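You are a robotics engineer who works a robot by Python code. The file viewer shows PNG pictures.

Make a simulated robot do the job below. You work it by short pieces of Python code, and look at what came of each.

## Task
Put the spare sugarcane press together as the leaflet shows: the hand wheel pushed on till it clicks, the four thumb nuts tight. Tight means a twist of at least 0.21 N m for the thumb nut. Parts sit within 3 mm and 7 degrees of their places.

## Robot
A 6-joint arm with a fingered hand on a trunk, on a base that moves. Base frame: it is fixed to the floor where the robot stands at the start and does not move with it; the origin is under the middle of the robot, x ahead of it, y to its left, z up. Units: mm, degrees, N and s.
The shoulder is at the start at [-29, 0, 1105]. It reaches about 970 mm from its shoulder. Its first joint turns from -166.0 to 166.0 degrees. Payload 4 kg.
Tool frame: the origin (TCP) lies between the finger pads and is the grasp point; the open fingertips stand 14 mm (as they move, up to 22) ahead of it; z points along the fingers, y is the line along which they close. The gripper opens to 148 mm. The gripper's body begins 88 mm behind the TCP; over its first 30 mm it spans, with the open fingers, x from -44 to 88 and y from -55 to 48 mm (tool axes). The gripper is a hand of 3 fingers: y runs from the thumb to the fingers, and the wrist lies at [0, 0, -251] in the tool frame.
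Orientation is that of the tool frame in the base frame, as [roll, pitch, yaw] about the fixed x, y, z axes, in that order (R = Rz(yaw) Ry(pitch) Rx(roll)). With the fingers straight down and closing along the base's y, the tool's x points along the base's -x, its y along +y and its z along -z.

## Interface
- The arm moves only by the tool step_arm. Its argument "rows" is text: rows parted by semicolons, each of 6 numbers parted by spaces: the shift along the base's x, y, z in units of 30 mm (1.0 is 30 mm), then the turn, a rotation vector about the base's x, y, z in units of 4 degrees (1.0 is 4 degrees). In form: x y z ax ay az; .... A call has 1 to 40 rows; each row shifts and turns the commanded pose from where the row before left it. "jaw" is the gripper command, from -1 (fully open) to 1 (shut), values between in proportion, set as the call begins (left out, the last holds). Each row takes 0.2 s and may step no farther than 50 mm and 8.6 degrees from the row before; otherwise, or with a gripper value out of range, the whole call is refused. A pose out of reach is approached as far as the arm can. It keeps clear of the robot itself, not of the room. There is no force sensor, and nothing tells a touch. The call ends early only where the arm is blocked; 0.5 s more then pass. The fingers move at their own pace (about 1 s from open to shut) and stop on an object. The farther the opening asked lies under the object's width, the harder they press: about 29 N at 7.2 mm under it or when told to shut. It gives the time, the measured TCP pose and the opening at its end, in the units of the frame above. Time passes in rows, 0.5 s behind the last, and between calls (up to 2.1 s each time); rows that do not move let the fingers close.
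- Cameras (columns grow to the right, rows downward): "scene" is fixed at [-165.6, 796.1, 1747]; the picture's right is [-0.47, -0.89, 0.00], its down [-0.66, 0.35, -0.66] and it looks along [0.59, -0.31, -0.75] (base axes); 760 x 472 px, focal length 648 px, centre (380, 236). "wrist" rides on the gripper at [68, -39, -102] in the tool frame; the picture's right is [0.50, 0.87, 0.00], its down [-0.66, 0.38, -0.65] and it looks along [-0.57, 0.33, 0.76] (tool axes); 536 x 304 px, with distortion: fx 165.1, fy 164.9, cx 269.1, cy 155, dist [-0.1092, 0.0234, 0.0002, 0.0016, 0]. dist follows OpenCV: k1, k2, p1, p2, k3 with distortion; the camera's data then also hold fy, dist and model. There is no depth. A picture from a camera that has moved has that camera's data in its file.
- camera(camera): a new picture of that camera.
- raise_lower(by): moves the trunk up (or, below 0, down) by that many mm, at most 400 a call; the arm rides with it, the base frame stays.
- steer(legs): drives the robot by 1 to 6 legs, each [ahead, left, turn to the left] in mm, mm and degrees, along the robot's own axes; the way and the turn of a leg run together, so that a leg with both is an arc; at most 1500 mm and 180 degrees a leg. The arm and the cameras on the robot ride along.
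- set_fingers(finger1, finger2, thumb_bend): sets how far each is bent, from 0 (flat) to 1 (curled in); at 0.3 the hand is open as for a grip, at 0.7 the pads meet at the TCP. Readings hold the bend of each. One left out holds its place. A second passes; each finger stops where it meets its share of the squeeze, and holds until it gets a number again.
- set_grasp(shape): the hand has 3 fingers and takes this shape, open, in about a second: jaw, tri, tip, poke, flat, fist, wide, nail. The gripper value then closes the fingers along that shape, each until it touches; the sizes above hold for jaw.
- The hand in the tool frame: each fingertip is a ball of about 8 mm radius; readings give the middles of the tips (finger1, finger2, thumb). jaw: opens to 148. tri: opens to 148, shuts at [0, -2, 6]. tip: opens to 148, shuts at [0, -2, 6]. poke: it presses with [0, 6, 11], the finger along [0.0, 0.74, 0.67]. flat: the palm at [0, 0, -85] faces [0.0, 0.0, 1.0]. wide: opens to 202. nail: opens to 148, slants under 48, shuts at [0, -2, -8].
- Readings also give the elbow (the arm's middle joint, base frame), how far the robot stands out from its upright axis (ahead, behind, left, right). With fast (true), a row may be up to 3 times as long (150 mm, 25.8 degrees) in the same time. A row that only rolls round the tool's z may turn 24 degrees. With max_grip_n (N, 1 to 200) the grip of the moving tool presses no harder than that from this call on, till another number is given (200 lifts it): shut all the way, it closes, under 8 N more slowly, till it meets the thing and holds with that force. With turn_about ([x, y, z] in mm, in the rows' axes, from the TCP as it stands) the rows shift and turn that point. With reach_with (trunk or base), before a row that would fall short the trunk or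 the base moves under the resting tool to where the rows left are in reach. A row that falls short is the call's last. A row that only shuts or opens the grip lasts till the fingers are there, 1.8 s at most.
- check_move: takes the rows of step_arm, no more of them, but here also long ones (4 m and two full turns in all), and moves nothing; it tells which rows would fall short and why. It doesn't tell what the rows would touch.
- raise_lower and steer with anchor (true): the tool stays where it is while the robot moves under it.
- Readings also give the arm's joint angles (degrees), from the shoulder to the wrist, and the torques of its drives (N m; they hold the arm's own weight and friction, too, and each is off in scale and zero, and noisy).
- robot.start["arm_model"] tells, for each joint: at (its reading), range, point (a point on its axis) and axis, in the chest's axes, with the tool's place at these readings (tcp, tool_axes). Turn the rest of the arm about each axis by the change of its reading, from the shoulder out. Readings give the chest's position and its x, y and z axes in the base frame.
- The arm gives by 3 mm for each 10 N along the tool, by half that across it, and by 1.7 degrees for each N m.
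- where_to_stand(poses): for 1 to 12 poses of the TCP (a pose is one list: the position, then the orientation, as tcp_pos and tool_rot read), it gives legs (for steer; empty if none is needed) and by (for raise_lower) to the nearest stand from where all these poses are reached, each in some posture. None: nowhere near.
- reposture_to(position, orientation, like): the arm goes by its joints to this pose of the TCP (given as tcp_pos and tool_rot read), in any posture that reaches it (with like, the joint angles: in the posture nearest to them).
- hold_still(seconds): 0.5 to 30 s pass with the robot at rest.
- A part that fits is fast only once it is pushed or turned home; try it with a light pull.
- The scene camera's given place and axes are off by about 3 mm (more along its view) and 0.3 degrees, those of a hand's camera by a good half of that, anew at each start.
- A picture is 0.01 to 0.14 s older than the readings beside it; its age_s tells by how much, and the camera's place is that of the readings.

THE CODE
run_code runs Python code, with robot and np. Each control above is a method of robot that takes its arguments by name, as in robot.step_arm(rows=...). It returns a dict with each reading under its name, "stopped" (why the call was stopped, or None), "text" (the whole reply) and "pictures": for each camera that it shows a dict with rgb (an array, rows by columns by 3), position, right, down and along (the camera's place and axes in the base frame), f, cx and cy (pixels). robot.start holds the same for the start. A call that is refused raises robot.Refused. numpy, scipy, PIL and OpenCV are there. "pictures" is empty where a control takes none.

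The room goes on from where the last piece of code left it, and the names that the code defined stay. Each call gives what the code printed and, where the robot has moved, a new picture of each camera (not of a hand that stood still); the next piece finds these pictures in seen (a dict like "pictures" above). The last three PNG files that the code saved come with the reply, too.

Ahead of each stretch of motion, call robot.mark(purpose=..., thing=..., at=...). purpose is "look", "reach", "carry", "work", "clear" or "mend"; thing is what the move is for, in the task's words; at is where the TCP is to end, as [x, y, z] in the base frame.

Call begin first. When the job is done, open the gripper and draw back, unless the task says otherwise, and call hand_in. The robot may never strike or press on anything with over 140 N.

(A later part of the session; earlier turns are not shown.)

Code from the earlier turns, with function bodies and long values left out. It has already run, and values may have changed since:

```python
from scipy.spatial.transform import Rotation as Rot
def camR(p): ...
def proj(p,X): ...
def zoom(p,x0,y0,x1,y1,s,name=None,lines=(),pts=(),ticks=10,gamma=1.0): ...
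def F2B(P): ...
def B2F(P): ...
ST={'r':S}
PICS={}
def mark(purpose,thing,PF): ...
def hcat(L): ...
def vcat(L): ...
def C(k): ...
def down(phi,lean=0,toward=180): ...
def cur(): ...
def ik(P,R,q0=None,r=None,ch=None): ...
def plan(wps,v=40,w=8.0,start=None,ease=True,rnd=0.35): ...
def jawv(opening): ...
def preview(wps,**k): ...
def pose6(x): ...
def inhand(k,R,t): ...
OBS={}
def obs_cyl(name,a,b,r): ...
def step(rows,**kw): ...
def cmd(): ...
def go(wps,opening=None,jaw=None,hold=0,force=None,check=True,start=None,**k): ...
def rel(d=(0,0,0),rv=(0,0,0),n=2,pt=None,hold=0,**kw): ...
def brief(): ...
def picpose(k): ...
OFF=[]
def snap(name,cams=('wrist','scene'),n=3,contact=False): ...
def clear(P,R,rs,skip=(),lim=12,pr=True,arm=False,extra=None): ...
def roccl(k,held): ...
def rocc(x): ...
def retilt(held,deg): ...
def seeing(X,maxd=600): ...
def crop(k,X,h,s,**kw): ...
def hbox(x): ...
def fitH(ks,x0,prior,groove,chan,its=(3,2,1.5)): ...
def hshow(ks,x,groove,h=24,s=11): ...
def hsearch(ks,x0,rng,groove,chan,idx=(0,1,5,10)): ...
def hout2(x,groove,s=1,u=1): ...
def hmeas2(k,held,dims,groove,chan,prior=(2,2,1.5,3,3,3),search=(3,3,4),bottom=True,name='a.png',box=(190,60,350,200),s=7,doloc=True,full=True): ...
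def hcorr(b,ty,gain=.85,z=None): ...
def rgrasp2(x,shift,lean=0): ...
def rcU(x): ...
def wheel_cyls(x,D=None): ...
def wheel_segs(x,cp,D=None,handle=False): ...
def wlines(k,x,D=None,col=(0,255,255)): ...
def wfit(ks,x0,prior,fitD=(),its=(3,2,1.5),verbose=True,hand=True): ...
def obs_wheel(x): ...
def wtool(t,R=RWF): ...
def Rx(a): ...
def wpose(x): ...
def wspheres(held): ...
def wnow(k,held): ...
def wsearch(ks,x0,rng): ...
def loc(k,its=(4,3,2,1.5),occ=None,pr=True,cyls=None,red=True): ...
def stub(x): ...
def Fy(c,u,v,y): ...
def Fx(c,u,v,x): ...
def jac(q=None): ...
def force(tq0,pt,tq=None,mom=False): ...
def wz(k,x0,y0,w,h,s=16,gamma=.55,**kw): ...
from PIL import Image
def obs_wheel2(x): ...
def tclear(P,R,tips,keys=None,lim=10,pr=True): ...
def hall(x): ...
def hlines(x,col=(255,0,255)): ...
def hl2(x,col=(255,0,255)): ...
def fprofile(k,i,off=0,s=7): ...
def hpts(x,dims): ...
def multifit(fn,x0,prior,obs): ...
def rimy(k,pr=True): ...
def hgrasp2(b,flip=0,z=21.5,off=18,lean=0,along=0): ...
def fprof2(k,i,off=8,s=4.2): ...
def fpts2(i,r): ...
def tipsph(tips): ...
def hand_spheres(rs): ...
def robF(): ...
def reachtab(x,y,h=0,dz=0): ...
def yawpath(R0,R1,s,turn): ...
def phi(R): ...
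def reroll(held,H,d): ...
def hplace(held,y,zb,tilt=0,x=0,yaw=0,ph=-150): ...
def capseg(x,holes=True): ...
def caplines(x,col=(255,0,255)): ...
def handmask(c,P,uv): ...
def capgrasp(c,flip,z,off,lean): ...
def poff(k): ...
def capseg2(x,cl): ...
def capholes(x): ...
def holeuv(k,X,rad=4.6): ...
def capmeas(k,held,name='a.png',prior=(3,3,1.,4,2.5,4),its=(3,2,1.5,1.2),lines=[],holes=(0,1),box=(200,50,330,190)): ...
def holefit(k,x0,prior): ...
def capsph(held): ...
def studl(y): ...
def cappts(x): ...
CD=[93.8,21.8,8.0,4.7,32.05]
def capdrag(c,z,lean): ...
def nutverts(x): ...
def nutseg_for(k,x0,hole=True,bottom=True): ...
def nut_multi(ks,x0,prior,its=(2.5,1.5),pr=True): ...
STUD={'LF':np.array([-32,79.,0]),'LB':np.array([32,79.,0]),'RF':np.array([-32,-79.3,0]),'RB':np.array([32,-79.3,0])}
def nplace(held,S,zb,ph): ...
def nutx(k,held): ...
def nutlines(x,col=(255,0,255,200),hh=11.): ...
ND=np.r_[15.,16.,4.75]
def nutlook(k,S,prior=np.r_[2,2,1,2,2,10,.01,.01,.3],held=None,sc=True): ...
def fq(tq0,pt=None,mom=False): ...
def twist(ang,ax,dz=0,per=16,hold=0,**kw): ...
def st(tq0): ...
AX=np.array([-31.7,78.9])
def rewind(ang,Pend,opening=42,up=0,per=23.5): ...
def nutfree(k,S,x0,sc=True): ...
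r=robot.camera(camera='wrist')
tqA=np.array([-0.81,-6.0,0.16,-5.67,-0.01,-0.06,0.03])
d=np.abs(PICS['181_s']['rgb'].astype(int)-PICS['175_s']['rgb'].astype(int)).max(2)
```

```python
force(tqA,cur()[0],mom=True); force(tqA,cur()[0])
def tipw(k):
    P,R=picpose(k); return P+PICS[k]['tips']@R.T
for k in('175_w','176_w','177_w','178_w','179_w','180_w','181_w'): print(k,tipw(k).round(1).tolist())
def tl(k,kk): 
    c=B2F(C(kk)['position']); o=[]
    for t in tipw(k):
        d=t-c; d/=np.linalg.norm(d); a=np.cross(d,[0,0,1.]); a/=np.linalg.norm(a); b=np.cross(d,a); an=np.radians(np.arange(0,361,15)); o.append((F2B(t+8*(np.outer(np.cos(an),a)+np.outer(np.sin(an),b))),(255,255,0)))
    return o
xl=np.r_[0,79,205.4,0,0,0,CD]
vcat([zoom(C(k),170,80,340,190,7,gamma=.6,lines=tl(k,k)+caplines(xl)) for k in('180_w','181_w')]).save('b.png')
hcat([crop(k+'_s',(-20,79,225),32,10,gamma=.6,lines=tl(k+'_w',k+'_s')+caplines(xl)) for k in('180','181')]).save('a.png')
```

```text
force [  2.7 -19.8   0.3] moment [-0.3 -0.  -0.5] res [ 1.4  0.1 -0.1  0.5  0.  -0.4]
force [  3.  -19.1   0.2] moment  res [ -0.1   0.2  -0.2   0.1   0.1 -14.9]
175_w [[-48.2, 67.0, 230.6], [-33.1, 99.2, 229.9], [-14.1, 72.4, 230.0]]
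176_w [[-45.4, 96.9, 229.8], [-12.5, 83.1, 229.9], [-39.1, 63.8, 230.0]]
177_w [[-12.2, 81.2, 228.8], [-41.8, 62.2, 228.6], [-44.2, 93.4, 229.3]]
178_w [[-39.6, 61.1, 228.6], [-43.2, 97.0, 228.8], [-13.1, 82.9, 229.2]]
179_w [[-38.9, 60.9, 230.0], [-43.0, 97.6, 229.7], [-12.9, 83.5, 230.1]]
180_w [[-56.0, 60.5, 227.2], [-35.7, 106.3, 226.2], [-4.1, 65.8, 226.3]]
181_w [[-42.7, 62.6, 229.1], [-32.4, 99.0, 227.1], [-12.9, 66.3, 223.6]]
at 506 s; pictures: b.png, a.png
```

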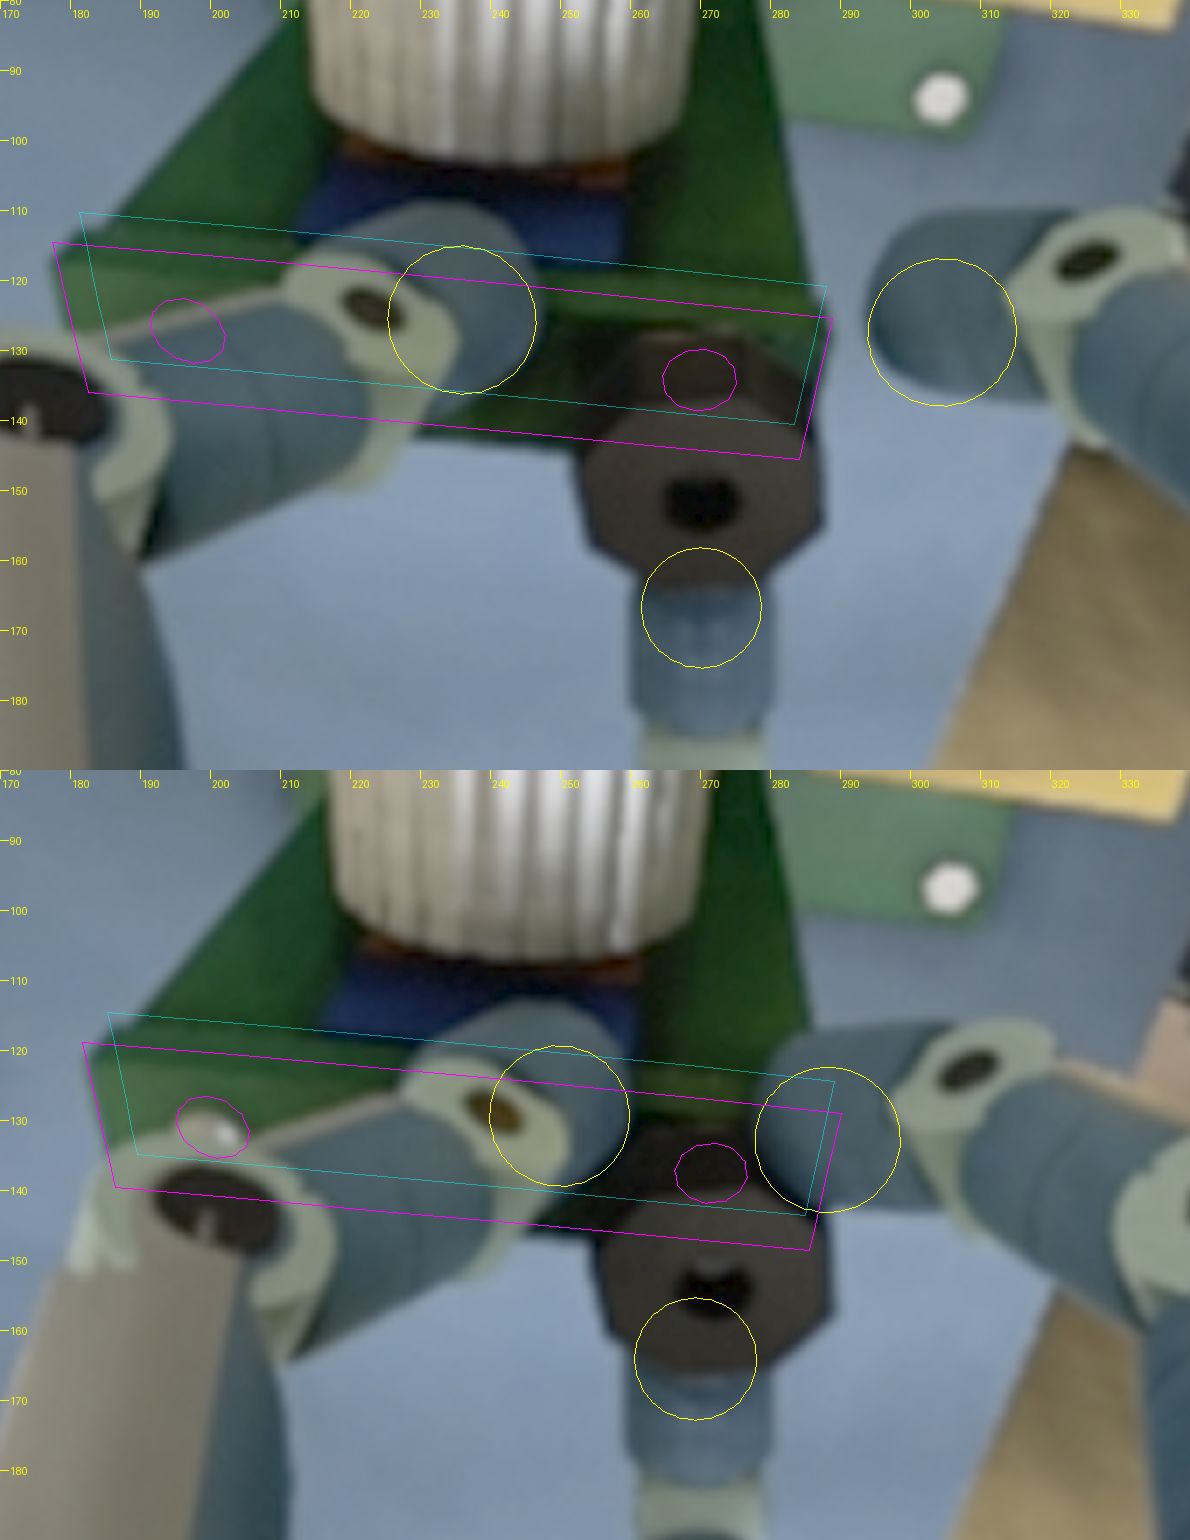

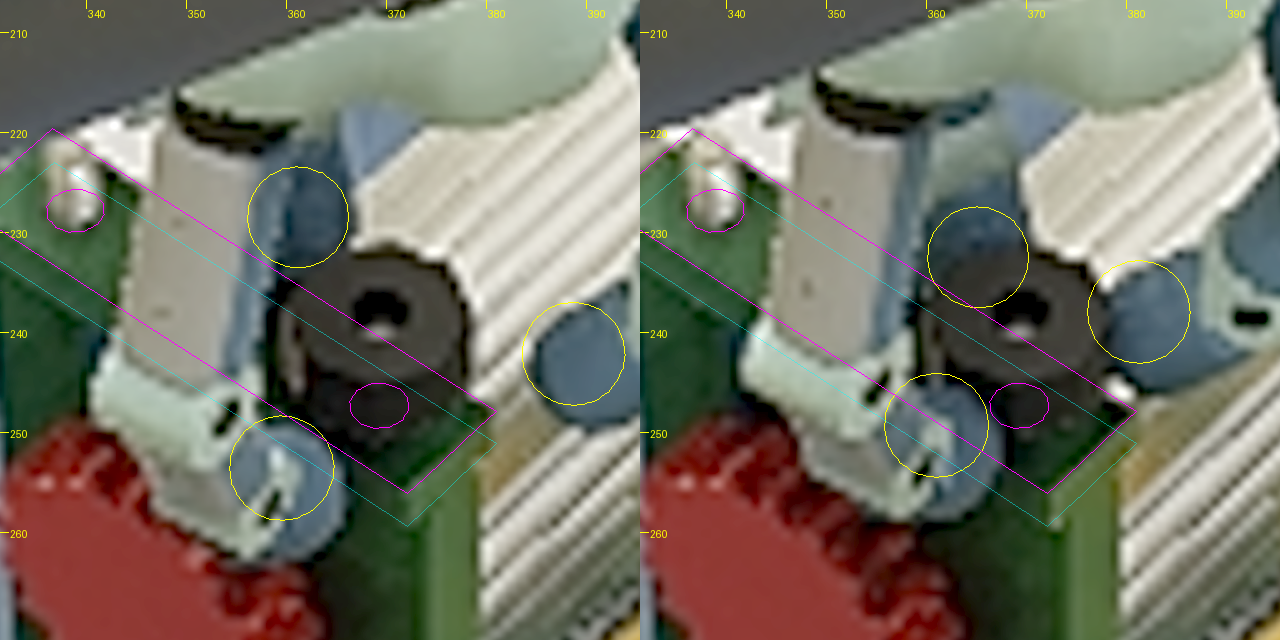

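```python
mark('mend','thumb nut',cmd()[0]+[0,0,3])
step(['0 0 0 0 0 0'],jaw=jawv(42)); st(tqA)
for i in range(4):
    rel((0,0,1.5),n=1); f=st(tqA)
    if abs(f[1])<2.5: break
snap('182',contact=True); loc('182_w')
zoom(C('182_w'),170,80,340,190,7,gamma=.6,lines=tl('182_w','182_w')+caplines(xl)).save('b.png')
```

```text
t 507.7 phi 97 j7 -162.8 tq7 0.0 P [-30.6  80.2 232.4] -cmd [ 0.9  0.8 -1.4] F [ 1.3 -0.8 -0.5] tips r [28.6 28.7 29.2] z [6.4 6.1 6.6]
t 508.4 phi 97 j7 -162.8 tq7 0.02 P [-30.7  81.  233.7] -cmd [ 0.8  1.6 -1.6] F [ 0.5 -0.4 -1.4] tips r [28.6 28.7 28.3] z [6.4 6.1 6. ]
loc 182_w 125 0.23 e [0.39, 0.76, 0.7, 0.05, -0.09, 0.03] tcp [-31.1  79.9 234.6] -meas [-0.4 -1.1  0.9] -cmd [ 0.4  0.5 -0.7]
at 508 s; pictures: scene, wrist, b.png
```

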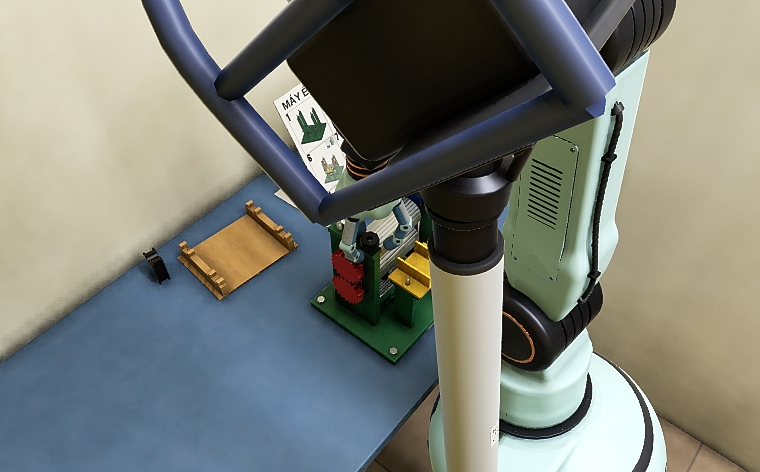

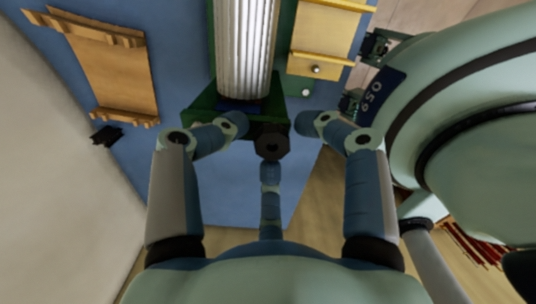

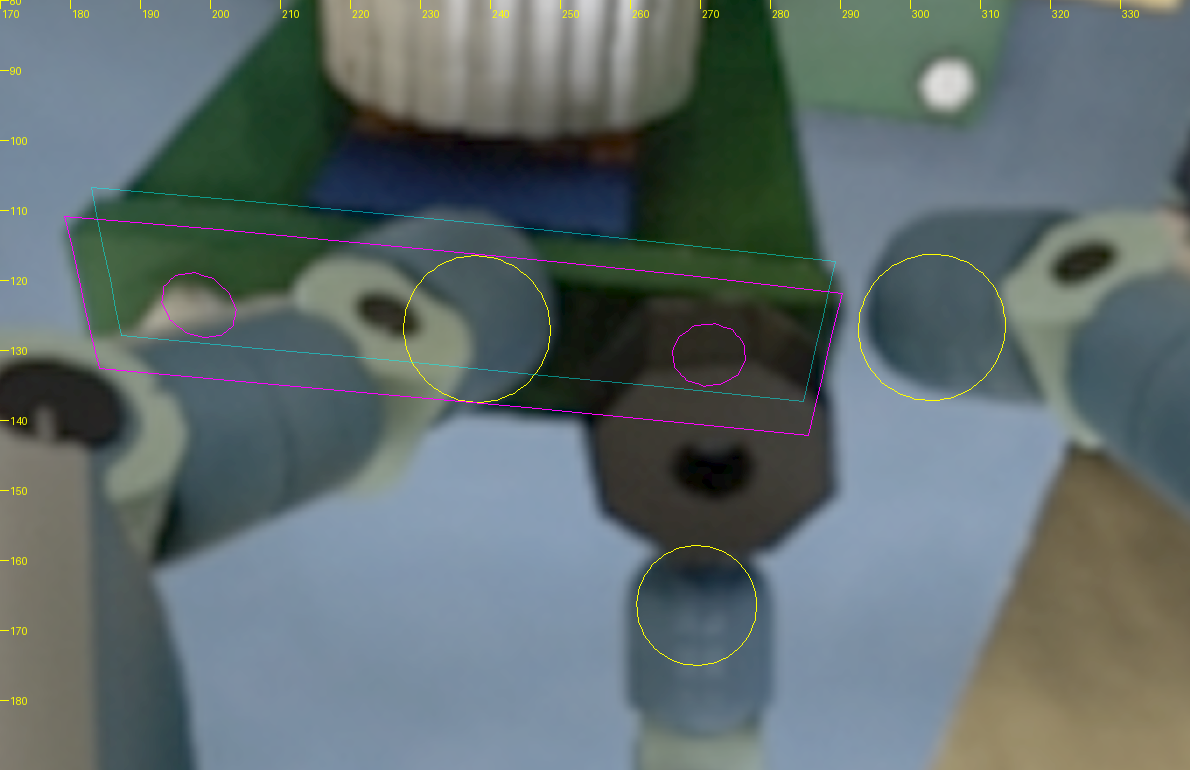

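```python
mark('work','thumb nut',np.r_[-31,79,233.5])
P0,R0=cmd(); rel(np.r_[-30.8,78.8,235.0]-P0,n=1,jaw=1,max_grip_n=12,hold=1); f=st(tqA)
if np.abs(f[:3]).max()<7:
    for a in(-165,-165):
        twist(a,AX,dz=-.5,per=21); f=st(tqA)
        if abs(ST['r']['joint torques'][6])>.17 or np.abs(f[:3]).max()>9: break
snap('183',contact=True); loc('183_w'); x6=nutfree('183',STUD['LF'],np.r_[-32,80,218,0,0,phi(cur()[1])-27,ND])
```

```text
t 509.9 phi 97 j7 -163.0 tq7 0.04 P [-31.3  79.4 234.6] -cmd [-0.5  0.6 -0.4] F [-0.7 -1.3 -2.1] tips r [21.6 20.1 18.7] z [5.9 5.8 4.4]
t 512.0 phi -68 j7 2.0 tq7 0.01 P [-33.2  80.4 234.1] -cmd [-0.6  1.6 -0.4] F [-0.8 -2.2 -1. ] tips r [19.  21.  19.2] z [6.8 6.  5.7]
t 514.1 phi 127 j7 166.7 tq7 0.06 P [-31.2  78.8 232.9] -cmd [-0.4 -0.4 -1.1] F [ 0.6 -0.8 -0.5] tips r [19.9 19.8 18.1] z [5.9 6.1 5.2]
loc 183_w 115 0.12 e [0.77, 0.21, 0.31, -0.0, -0.07, 0.01] tcp [-30.7  79.2 232.7] -meas [ 0.6  0.4 -0.2] -cmd [ 0.2 -0.  -1.3]
nut [-32.92  80.13 217.8   -0.27   0.06  86.89  15.    16.     4.84] [(91, 0.11)]
at 514 s; pictures: scene, wrist, a.png
```

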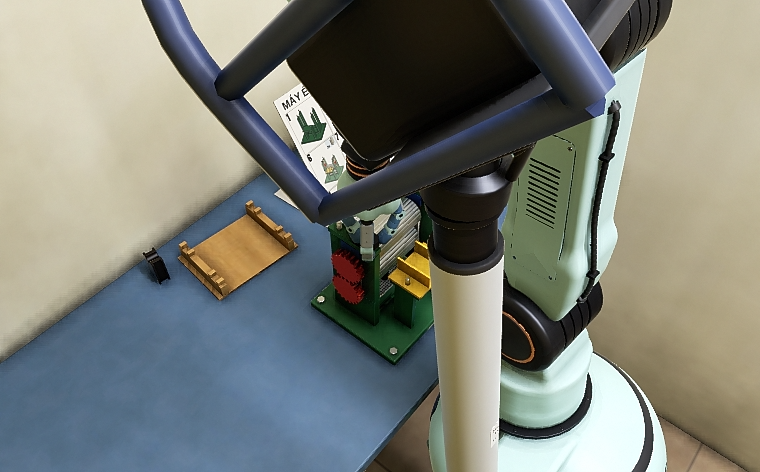

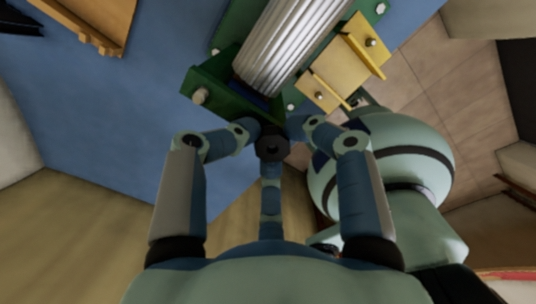

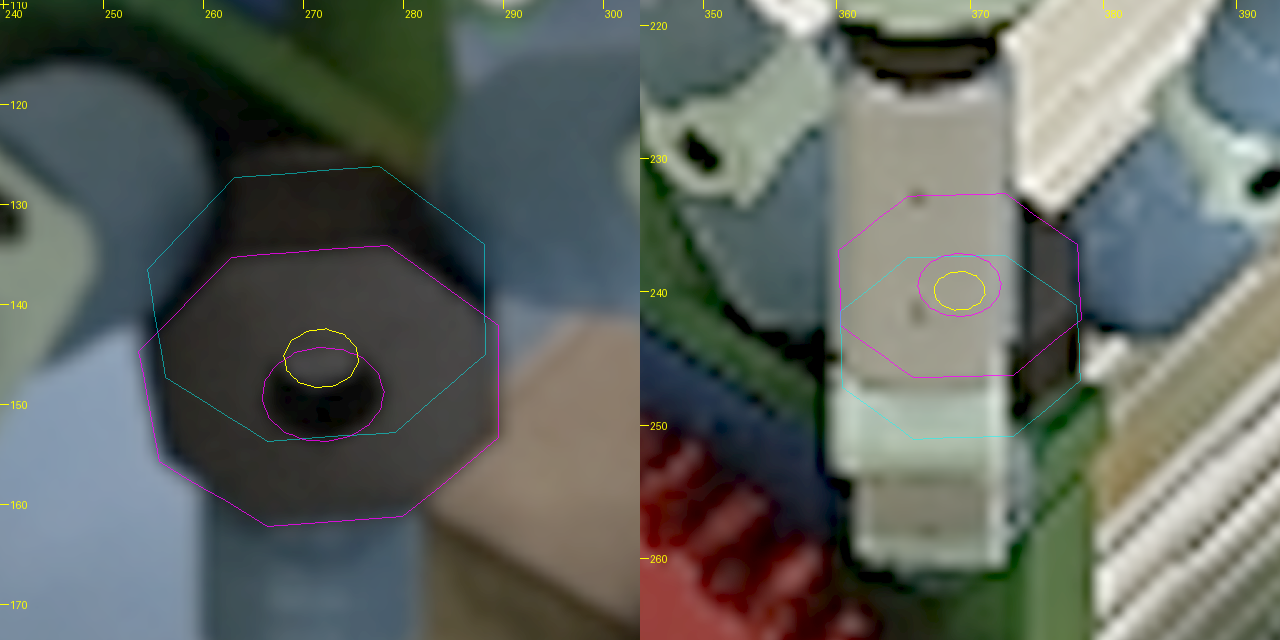

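```python
def stroke(Pg,AXc,ang=330,parts=2,dz=-1.,opening=42,up=3.5,grip=12,lim=.17):
    rewind(ang,Pg,opening=opening,up=up)
    step(['0 0 0 0 0 0'],jaw=1,max_grip_n=grip); f=st(tqA)
    if np.abs(f[:3]).max()>8: print('force at the grip'); return 0
    for i in range(parts):
        twist(-ang/parts,AXc,dz=dz/parts,per=21); f=st(tqA)
        if abs(ST['r']['joint torques'][6])>lim or np.abs(f[:3]).max()>10: return -(i+1)*ang/parts
    return ang
print(stroke(np.r_[-30.8,78.8,234.5],AX,parts=3))
snap('184',contact=True); loc('184_w'); x6=nutfree('184',STUD['LF'],np.r_[-32,80,217,0,0,phi(cur()[1])-27,ND])
```

```text
t 523.7 phi 97 j7 -162.4 tq7 -0.46 P [-31.1  73.8 232. ] -cmd [-0.3 -5.  -2.5] F [  2.4 -17.7   0.1] tips r [15.5 25.2 18.6] z [5.2 5.8 9.5]
force at the grip
0
loc 184_w 118 0.15 e [0.4, 0.64, 0.48, 0.02, -0.07, 0.06] tcp [-30.9  73.5 233.3] -meas [ 0.1 -0.3  1.3] -cmd [-0.1 -5.3 -1.2]
nut [-32.18  79.77 218.67  -0.06  -0.05  84.71  15.    16.     4.83] [(98, 0.23)]
at 524 s; pictures: scene, wrist, a.png
```

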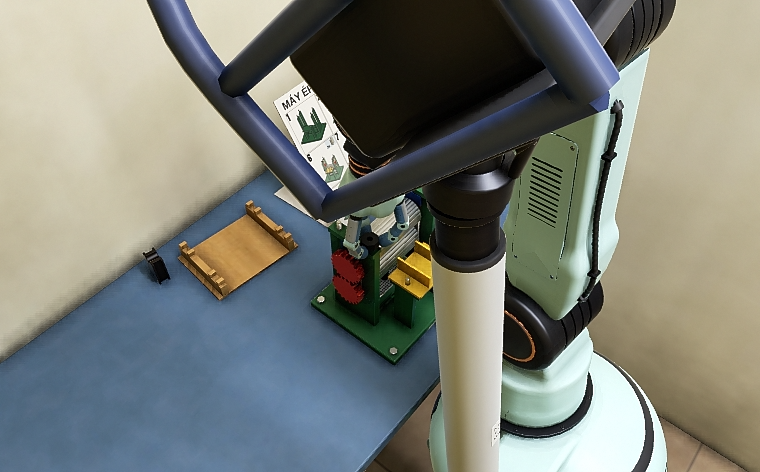

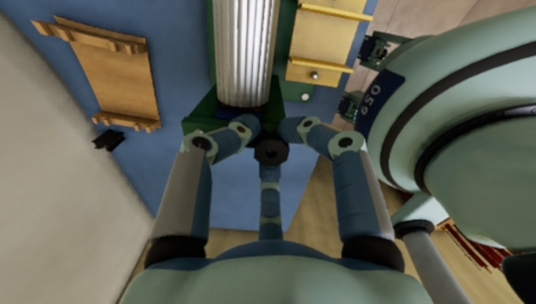

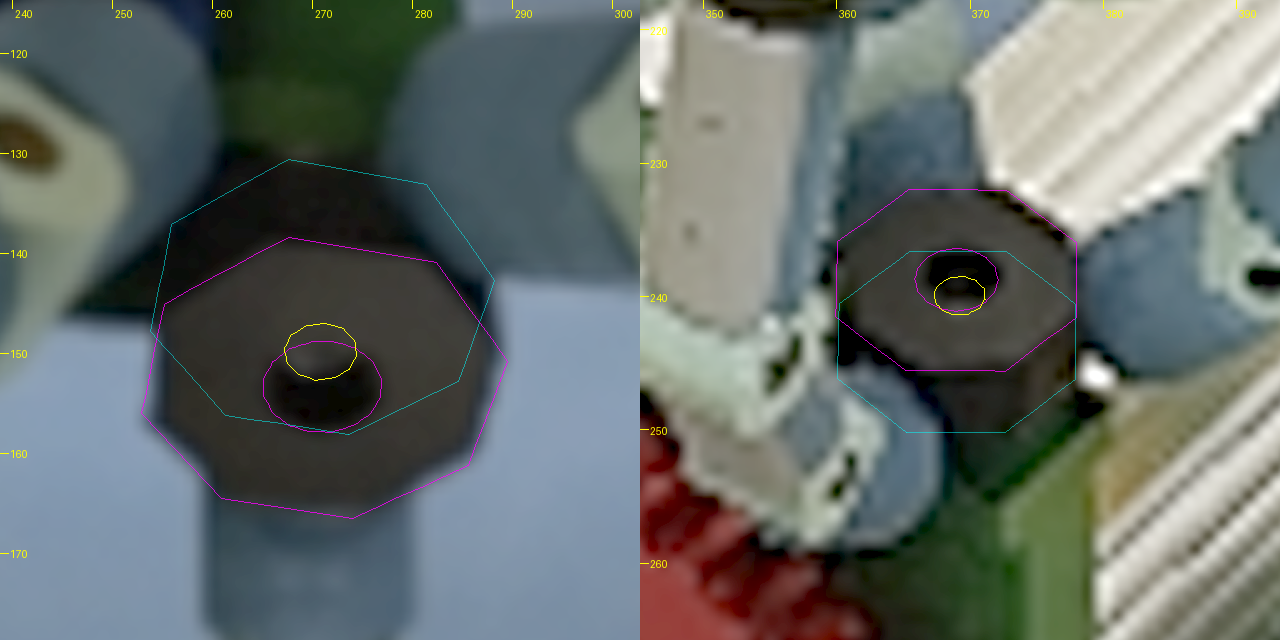

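```python
mark('mend','thumb nut',np.r_[-30.8,78.8,237])
rel((0,0,2.5),n=1,jaw=jawv(42),hold=1); st(tqA)
mark('work','thumb nut',np.r_[-30.8,78.8,236])
def turn(AXc,ang=330,parts=2,dz=-1.,grip=12,lim=.17,close=True):
    if close:
        step(['0 0 0 0 0 0'],jaw=1,max_grip_n=grip); f=st(tqA)
        if np.abs(f[:3]).max()>8: print('force at the grip'); return 0
    for i in range(parts):
        twist(-ang/parts,AXc,dz=dz/parts,per=21); f=st(tqA)
        if abs(ST['r']['joint torques'][6])>lim or np.abs(f[:3]).max()>10: return -(i+1)*ang/parts
    return ang
print(turn(AX,parts=3))
snap('185',contact=True); loc('185_w'); x6=nutfree('185',STUD['LF'],np.r_[-32,80,217,0,0,phi(cur()[1])-10,ND])
```

```text
t 525.1 phi 97 j7 -163.2 tq7 0.01 P [-32.1  79.5 233.9] -cmd [-1.3  0.7 -3.1] F [ 0.  -0.6 -0.7] tips r [29.5 29.1 30.7] z [5.8 5.7 4.9]
t 526.4 phi 97 j7 -163.4 tq7 0.0 P [-31.9  79.  233.5] -cmd [-1.1  0.2 -3.5] F [ 0.9 -1.  -1. ] tips r [20.3 19.8 19.6] z [6.5 6.1 5.4]
t 528.1 phi -13 j7 -53.7 tq7 0.01 P [-32.9  78.1 234.3] -cmd [-0.8 -0.  -2.4] F [ 0.3 -0.3 -2.7] tips r [19.9 19.8 19.1] z [6.2 6.1 6.2]
t 530.3 phi -123 j7 56.6 tq7 0.01 P [-33.1  79.6 233.9] -cmd [-0.8  0.  -2.4] F [-0.2 -0.8 -4.5] tips r [19.9 19.2 19.6] z [6.2 6.2 5.7]
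t 531.9 phi 127 j7 166.6 tq7 0.08 P [-31.8  80.1 232.7] -cmd [-0.9  0.9 -3.3] F [ 0.3 -1.3 -4.6] tips r [20.5 19.4 18.4] z [6.  6.2 5.9]
330
loc 185_w 116 0.16 e [0.43, -0.28, -0.09, -0.06, 0.01, -0.08] tcp [-31.   79.7 233.3] -meas [ 0.8 -0.4  0.6] -cmd [-0.1  0.4 -2.7]
nut [-33.11  79.98 216.58   0.14   0.09 121.64  15.    16.     4.71] [(89, 0.14)]
at 532 s; pictures: scene, wrist, a.png
```

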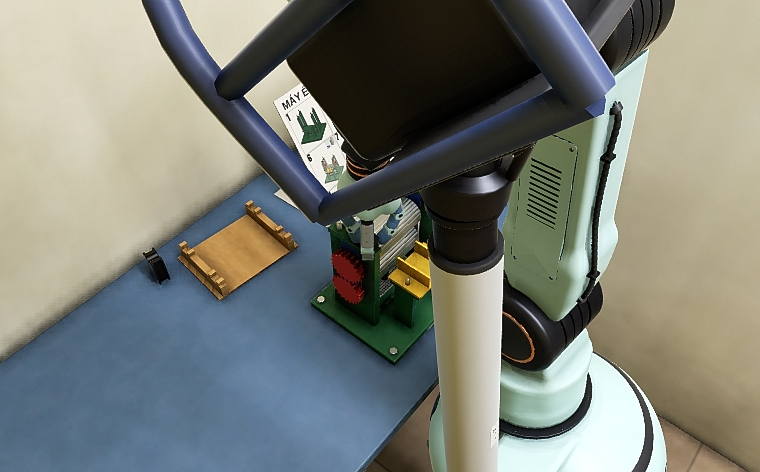

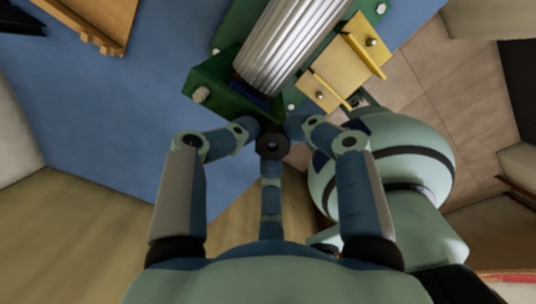

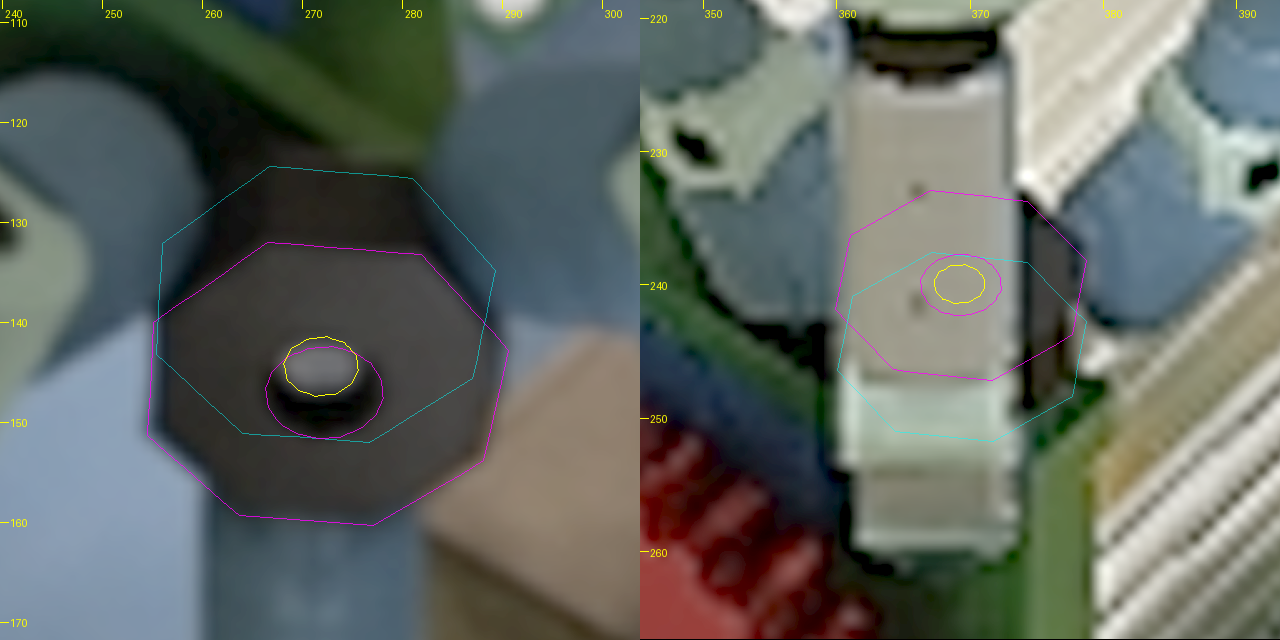

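```python
rewind(330,np.r_[-30.6,78.6,238.],opening=42,up=2.5); st(tqA)
print(turn(AX,parts=3,dz=-2))
snap('186',contact=True); loc('186_w'); x6=nutfree('186',STUD['LF'],np.r_[-32,80,215.5,0,0,x6[5]+30,ND])
```

```text
t 536.2 phi 97 j7 -163.5 tq7 0.06 P [-32.2  78.6 236.5] -cmd [-1.6 -0.  -1.5] F [ 0.6 -0.4 -2.5] tips r [29.6 28.6 28.7] z [5.1 4.9 6.3]
t 537.9 phi 97 j7 -163.3 tq7 0.07 P [-32.5  78.5 236.3] -cmd [-1.9 -0.1 -1.7] F [-0.2 -0.4 -2.5] tips r [20.3 20.3 18.3] z [5.4 6.3 6.7]
t 539.6 phi -13 j7 -54.7 tq7 0.04 P [-32.4  78.4 234.3] -cmd [-0.   0.4 -3. ] F [ 0.1 -0.5 -4.5] tips r [20.3 20.2 18.7] z [6.3 5.6 5.3]
t 541.3 phi -122 j7 56.5 tq7 0.55 P [-31.7  81.2 234.5] -cmd [ 0.7  1.4 -2.2] F [-0.1  0.2 -3.9] tips r [18.  21.5 18.5] z [4.4 5.7 5.2]
-220.0
loc 186_w 224 0.31 e [-0.02, 0.05, 0.0, 0.04, 0.01, -0.03] tcp [-32.   81.2 234.9] -meas [-0.4 -0.   0.4] -cmd [ 0.3  1.4 -1.7]
nut [-32.41  78.05 216.58  -0.11   0.16 133.91  15.    16.     4.77] [(77, 0.14)]
at 541 s; pictures: scene, wrist, a.png
```

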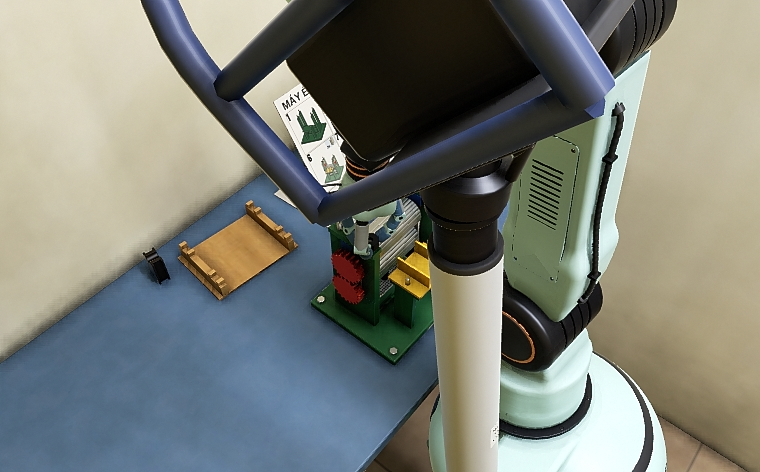

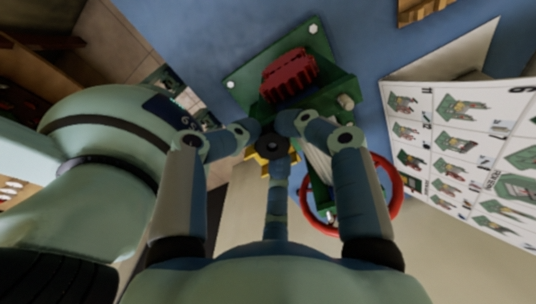

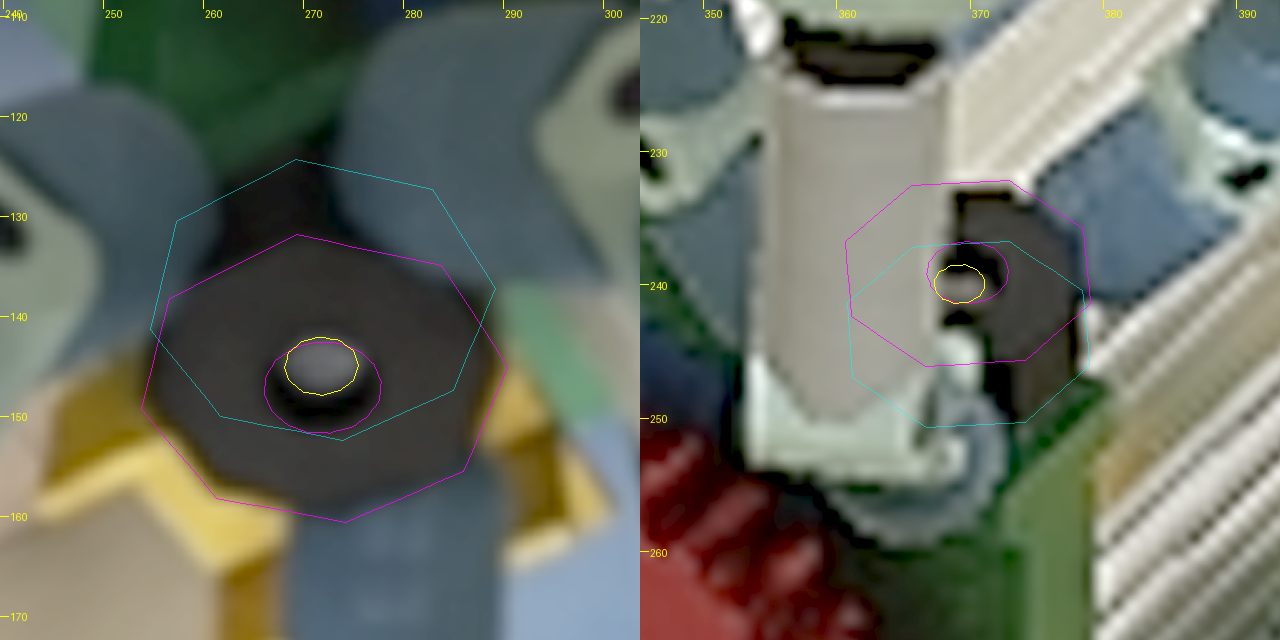

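```python
obs_cyl('nutLF',(-32,79,213.4),(-32,79,234),15)
print(OBS['nutA'],OBS['orange'])
cands=[k for k in PICS if k.endswith('_w') or k.endswith('_s')]
L=[]
for k in cands:
    c=C(k); X=F2B(np.array([[-141,-286,16.]])); d=(X-c['position'])@camR(c).T
    if d[0,2]<30: continue
    if np.hypot(d[0,0],d[0,1])/d[0,2]>1.6: continue
    u,v=proj(c,X)[0]
    if 15<u<c['rgb'].shape[1]-15 and 15<v<(230 if k.endswith('_w') else 460) and k.endswith('_w'): L.append((round(float(np.linalg.norm(d))),k,round(u),round(v)))
L.sort(); print(L[:12])
ims=[crop(k,(-141,-286,10),18,9,gamma=.6,ticks=0,lines=nutlines(np.r_[-141,-286,0,0,0,0,ND])) for _,k,_,_ in L[:8]]
vcat([hcat(ims[:4]),hcat(ims[4:8])]).save('a.png')
```

```text
('cyl', array([-141., -286.,    0.]), array([-141., -286.,   18.]), 17) ('box', array([-56., -76.,   0.]), array([56., 76., 33.]), array([[ 1. , -0.3,  0. ],
       [ 0.3,  1. ,  0. ],
       [ 0. ,  0. ,  1. ]]), array([   8., -296.,    0.]))
[(169, '135_w', 322, 153), (175, '134_w', 318, 139), (304, '56_w', 162, 224), (309, '57_w', 185, 218), (310, '58_w', 175, 230), (316, '59_w', 181, 221), (316, '60_w', 181, 221), (317, '55_w', 168, 206), (320, '21_w', 210, 197), (359, '17_w', 73, 201), (379, '18_w', 99, 175), (380, '16_w', 107, 167)]
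at 541 s; pictures: a.png
```

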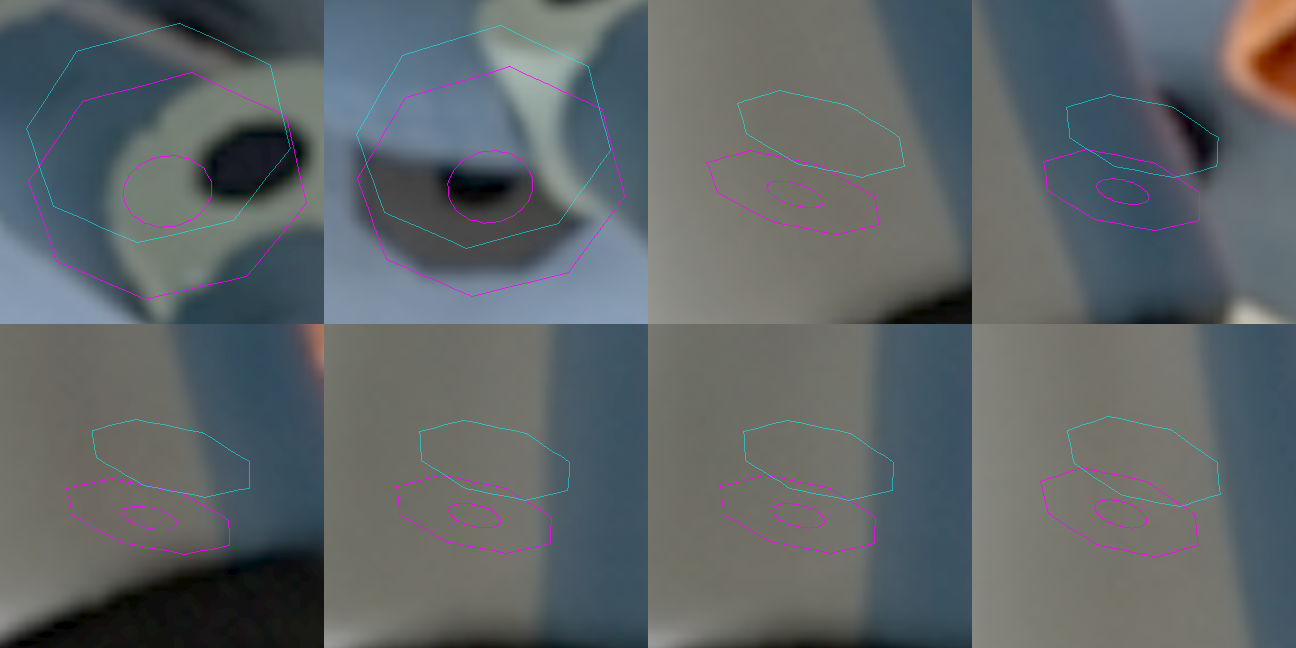

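```python
for y0 in(-15,15):
    xa=nut_multi(['134_w'],np.r_[-141,-284,0,0,0,y0,ND],np.r_[5,5,.01,.01,.01,20,.01,.01,.3],its=(3,2,1.5))
    if y0<0: xa1=xa
hcat([crop('134_w',(-141,-286,10),18,14,gamma=.6,ticks=0,lines=nutlines(q)) for q in(xa1,xa)]).save('a.png')
def facephi(yaw,near): 
    p=yaw-240; return p+45*round((near-p)/45)
def wpsA(ph):
    P0,R0=cmd(); R1=down(ph); tu=ph-phi(R0); Pn=np.r_[xa[:2],52]
    return [(P0+[0,0,24],R0,14),(P0+[-45,-55,58],yawpath(R0,R1,.25,tu),35),(np.r_[-150,-180,270],yawpath(R0,R1,.6,tu),45),(Pn+[-2,8,70],yawpath(R0,R1,.95,tu),45),(Pn,R1,25)]
wps=wpsA(facephi(xa[5],-15)); P,R=plan(wps,start=cmd(),w=8.3); print(facephi(xa[5],-15)); clear(P,R,[31,31,31],lim=40); preview(wps,start=cmd(),w=8.3)
print(ik(np.r_[xa[:2],15],wps[-1][1]))
```

```text
nut [-140.04 -283.9     0.      0.     -0.    -15.75   15.     16.      4.77] [(38, 0.07)]
nut [-140.07 -283.89    0.     -0.     -0.     27.91   15.     16.      4.76] [(39, 0.08)]
-32.09330864676966
clear: [('capL', 5.8, 'f1d', 0), ('nutLF', 7.0, 'f2d', 0), ('studLB', 10.2, 'f1d', 0), ('blL', 13.8, 'f1d', 0), ('studLF', 17.9, 'f1d', 0), ('postLF', 18.2, 'f1d', 0), ('postLB', 18.7, 'f1d', 0), ('nutA', 19.7, 'thd', 19), ('rU2', 28.4, 'f1d', 0), ('rU0', 31.6, 'f1d', 0), ('table', 34.5, 'f1d', 19), ('brL', 38.2, 'f1d', 0)]
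19 rows; qmin [   5.3  -20.5    0.   119.6    1.2   22.5 -111.9] qmax [ 65.7  35.6   0.  139.9  20.7  53.1  56.8] end [  64.9   35.6    0.   119.6   20.7   22.5 -111.9] err 0.0
(array([  64.2,   40.9,    0. ,  118.5, -154.9,  -18.5,   64.1]), 5.357353725532454e-12)
at 541 s; pictures: a.png
```

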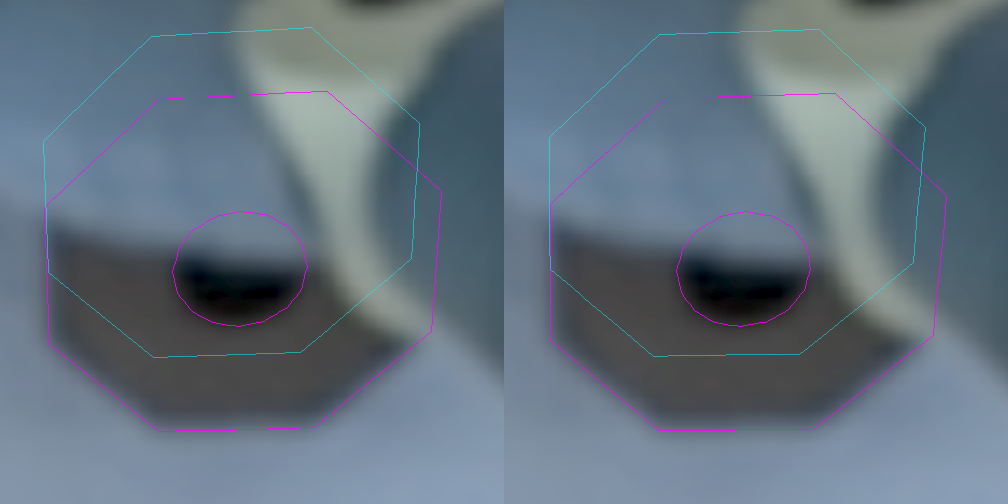

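```python
mark('clear','thumb nut',cmd()[0]+[0,0,24])
rel((0,0,1.5),n=1,jaw=jawv(46),max_grip_n=200,hold=1); st(tqA); snap('187',contact=True)
mark('reach','thumb nut',np.r_[xa[:2],17])
wps=wpsA(facephi(xa[5],-25)); go(wps,w=8.3); brief(); OFF.clear(); snap('188')
x=nut_multi(['188_w'],xa,np.r_[5,5,2,.01,.01,10,.01,.01,.3],its=(4,2.5,1.5)); print(picpose('188_w')[0],poff('188_w'))
x7=nut_multi(['187_w'],x6,np.r_[2,2,1.5,.5,.5,15,.01,.01,.3],its=(4,3,2,1.5))
hcat([crop('188_w',np.r_[x[:2],8],45,7,lines=nutlines(x),gamma=.6),crop('188_s',(0,79,220),35,9,gamma=.6)]).save('a.png')
```

```text
t 543.0 phi -123 j7 57.2 tq7 0.04 P [-33.4  80.  235.3] -cmd [-1.1  0.2 -2.9] F [ 0.7 -0.7 -2.6] tips r [31.  31.5 31.4] z [6.  6.2 5.2]
t 547.3 tcp [-139.9 -283.6   49.2] -cmd [ 0.2  0.3 -2.8] [ 0.  -0.2  0.2] phi -31.9 tilt [0.2 0. ] w 46.6 
  tq [1.53, -15.94, 0.19, -3.74, 0.16, -0.04, 0.0] tips [[27.4, 14.5, 6.0], [-27.2, 15.9, 6.2], [0.1, -31.4, 5.2]]
nut [-140.43 -284.56    1.75   -0.     -0.     27.64   15.     16.      4.6 ] [(99, 0.1)]
[-138.8 -284.    50.6] [ 1.2 -0.1 -1.4]
nut [-33.09  77.69 215.58  -0.4    0.49 132.49  15.    16.     4.8 ] [(88, 0.12)]
at 547 s; pictures: scene, wrist, a.png
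```

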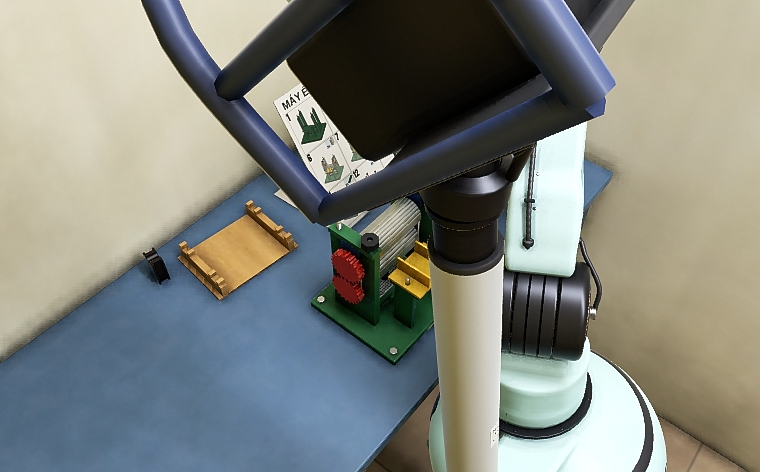

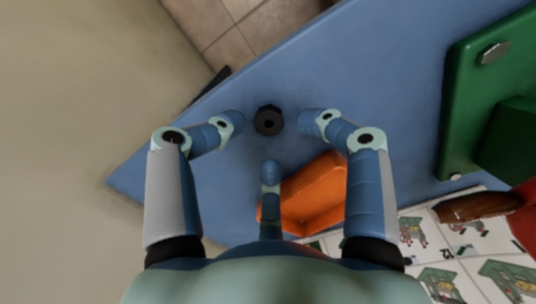

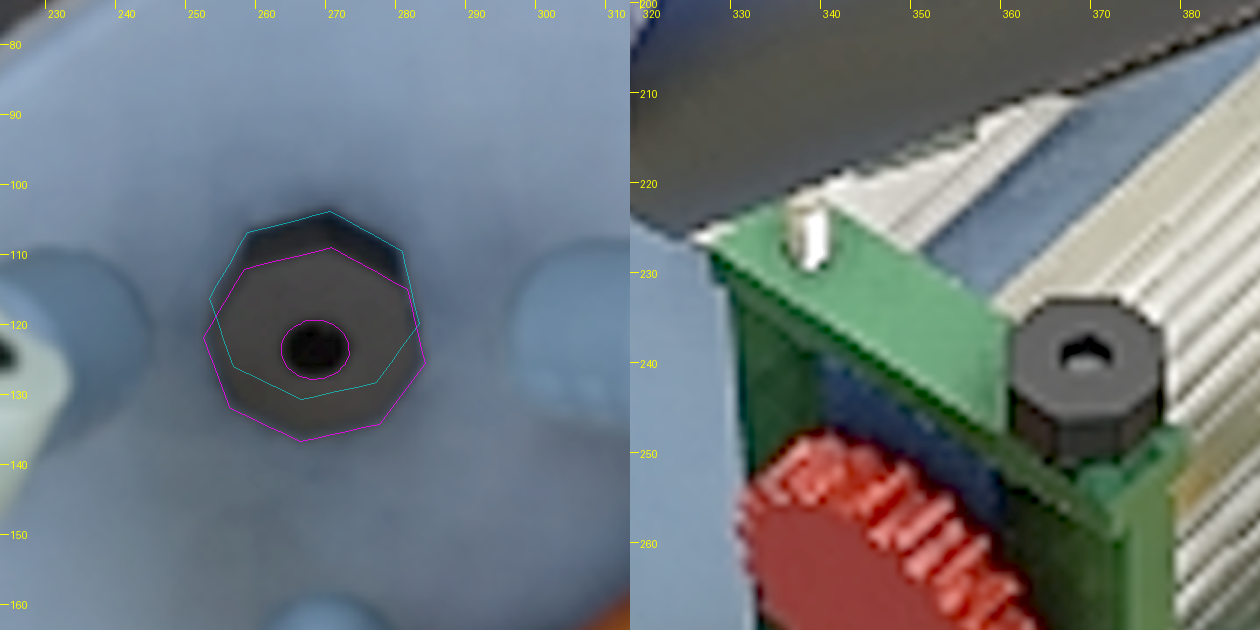

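```python
def uphi(p): return np.array([np.cos(np.radians(p)),np.sin(np.radians(p)),0])
def nutgrab(x,k,z=18.5,ph=None):
    off=poff(k); ph=facephi(x[5],phi(cmd()[1])) if ph is None else ph; R1=down(ph)
    Pg=np.r_[x[:2]-1.0*uphi(ph)[:2],z]-(R1@[.5,1.2,0])-off
    go([(Pg,R1,14)],w=8.3); tq=np.array(ST['r']['joint torques'])
    step(['0 0 0 0 0 0'],jaw=1,max_grip_n=12); st(tq)
nutgrab(x,'188_w'); snap('189',contact=True)
x3=nut_multi(['189_w'],x,np.r_[5,5,2,3,3,10,.01,.01,.3],its=(4,2.5,1.5)); heldN=inhand('189_w',*pose6(x3)); print(heldN[1],Rot.from_matrix(heldN[0]).as_euler('xyz',degrees=True))
crop('189_w',np.r_[x[:2],8],40,9,lines=nutlines(x3),gamma=.6).save('a.png')
def heldtrue(h): return h[0],h[1]+np.array([.87,-.5,0])*1.1
P0,R0=cmd(); P1,R1=nplace(heldtrue(heldN),STUD['LB'],258,98); tu=98-phi(R0)
wps=[(P0+[0,0,25],R0,14),(np.r_[-145,-250,190],yawpath(R0,R1,.25,tu),45),(np.r_[-125,-130,305],yawpath(R0,R1,.5,tu),45),(P1+[-35,-45,25],yawpath(R0,R1,.9,tu),45),(P1,R1,22)]
P,R=plan(wps,start=cmd(),w=8.3); clear(P,R,[21,21,21],lim=45,skip=('table','nutA')); preview(wps,start=cmd(),w=8.3)
```

```text
t 550.1 phi -32 j7 -117.7 tq7 0.05 P [-143.7 -284.8   15.7] -cmd [-0.4  0.2 -4.2] F [-0.7 -0.3  0.8] tips r [20.5 20.6 19.4] z [6.4 6.2 5.9]
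nut [-145.33 -283.37    3.44    2.32   -0.02   28.67   15.     16.      4.61] [(100, 0.14)]
[ 2.4 -0.8 13. ] [-177.5   -0.2   89.3]
clear: [('studLB', 26.2, 'f1d', 21), ('nutLF', 34.0, 'f1d', 20), ('capL', 40.1, 'f1d', 21), ('studLF', 44.1, 'f1d', 20)]
21 rows; qmin [   3.8  -14.4    0.   118.8    0.7   18.9 -162.3] qmax [  65.9   40.2    0.   132.7   24.6   55.5 -113.4] end [   3.8   -5.     0.   126.7    0.7   49.7 -162.3] err 0.0
at 550 s; pictures: scene, wrist, a.png
```

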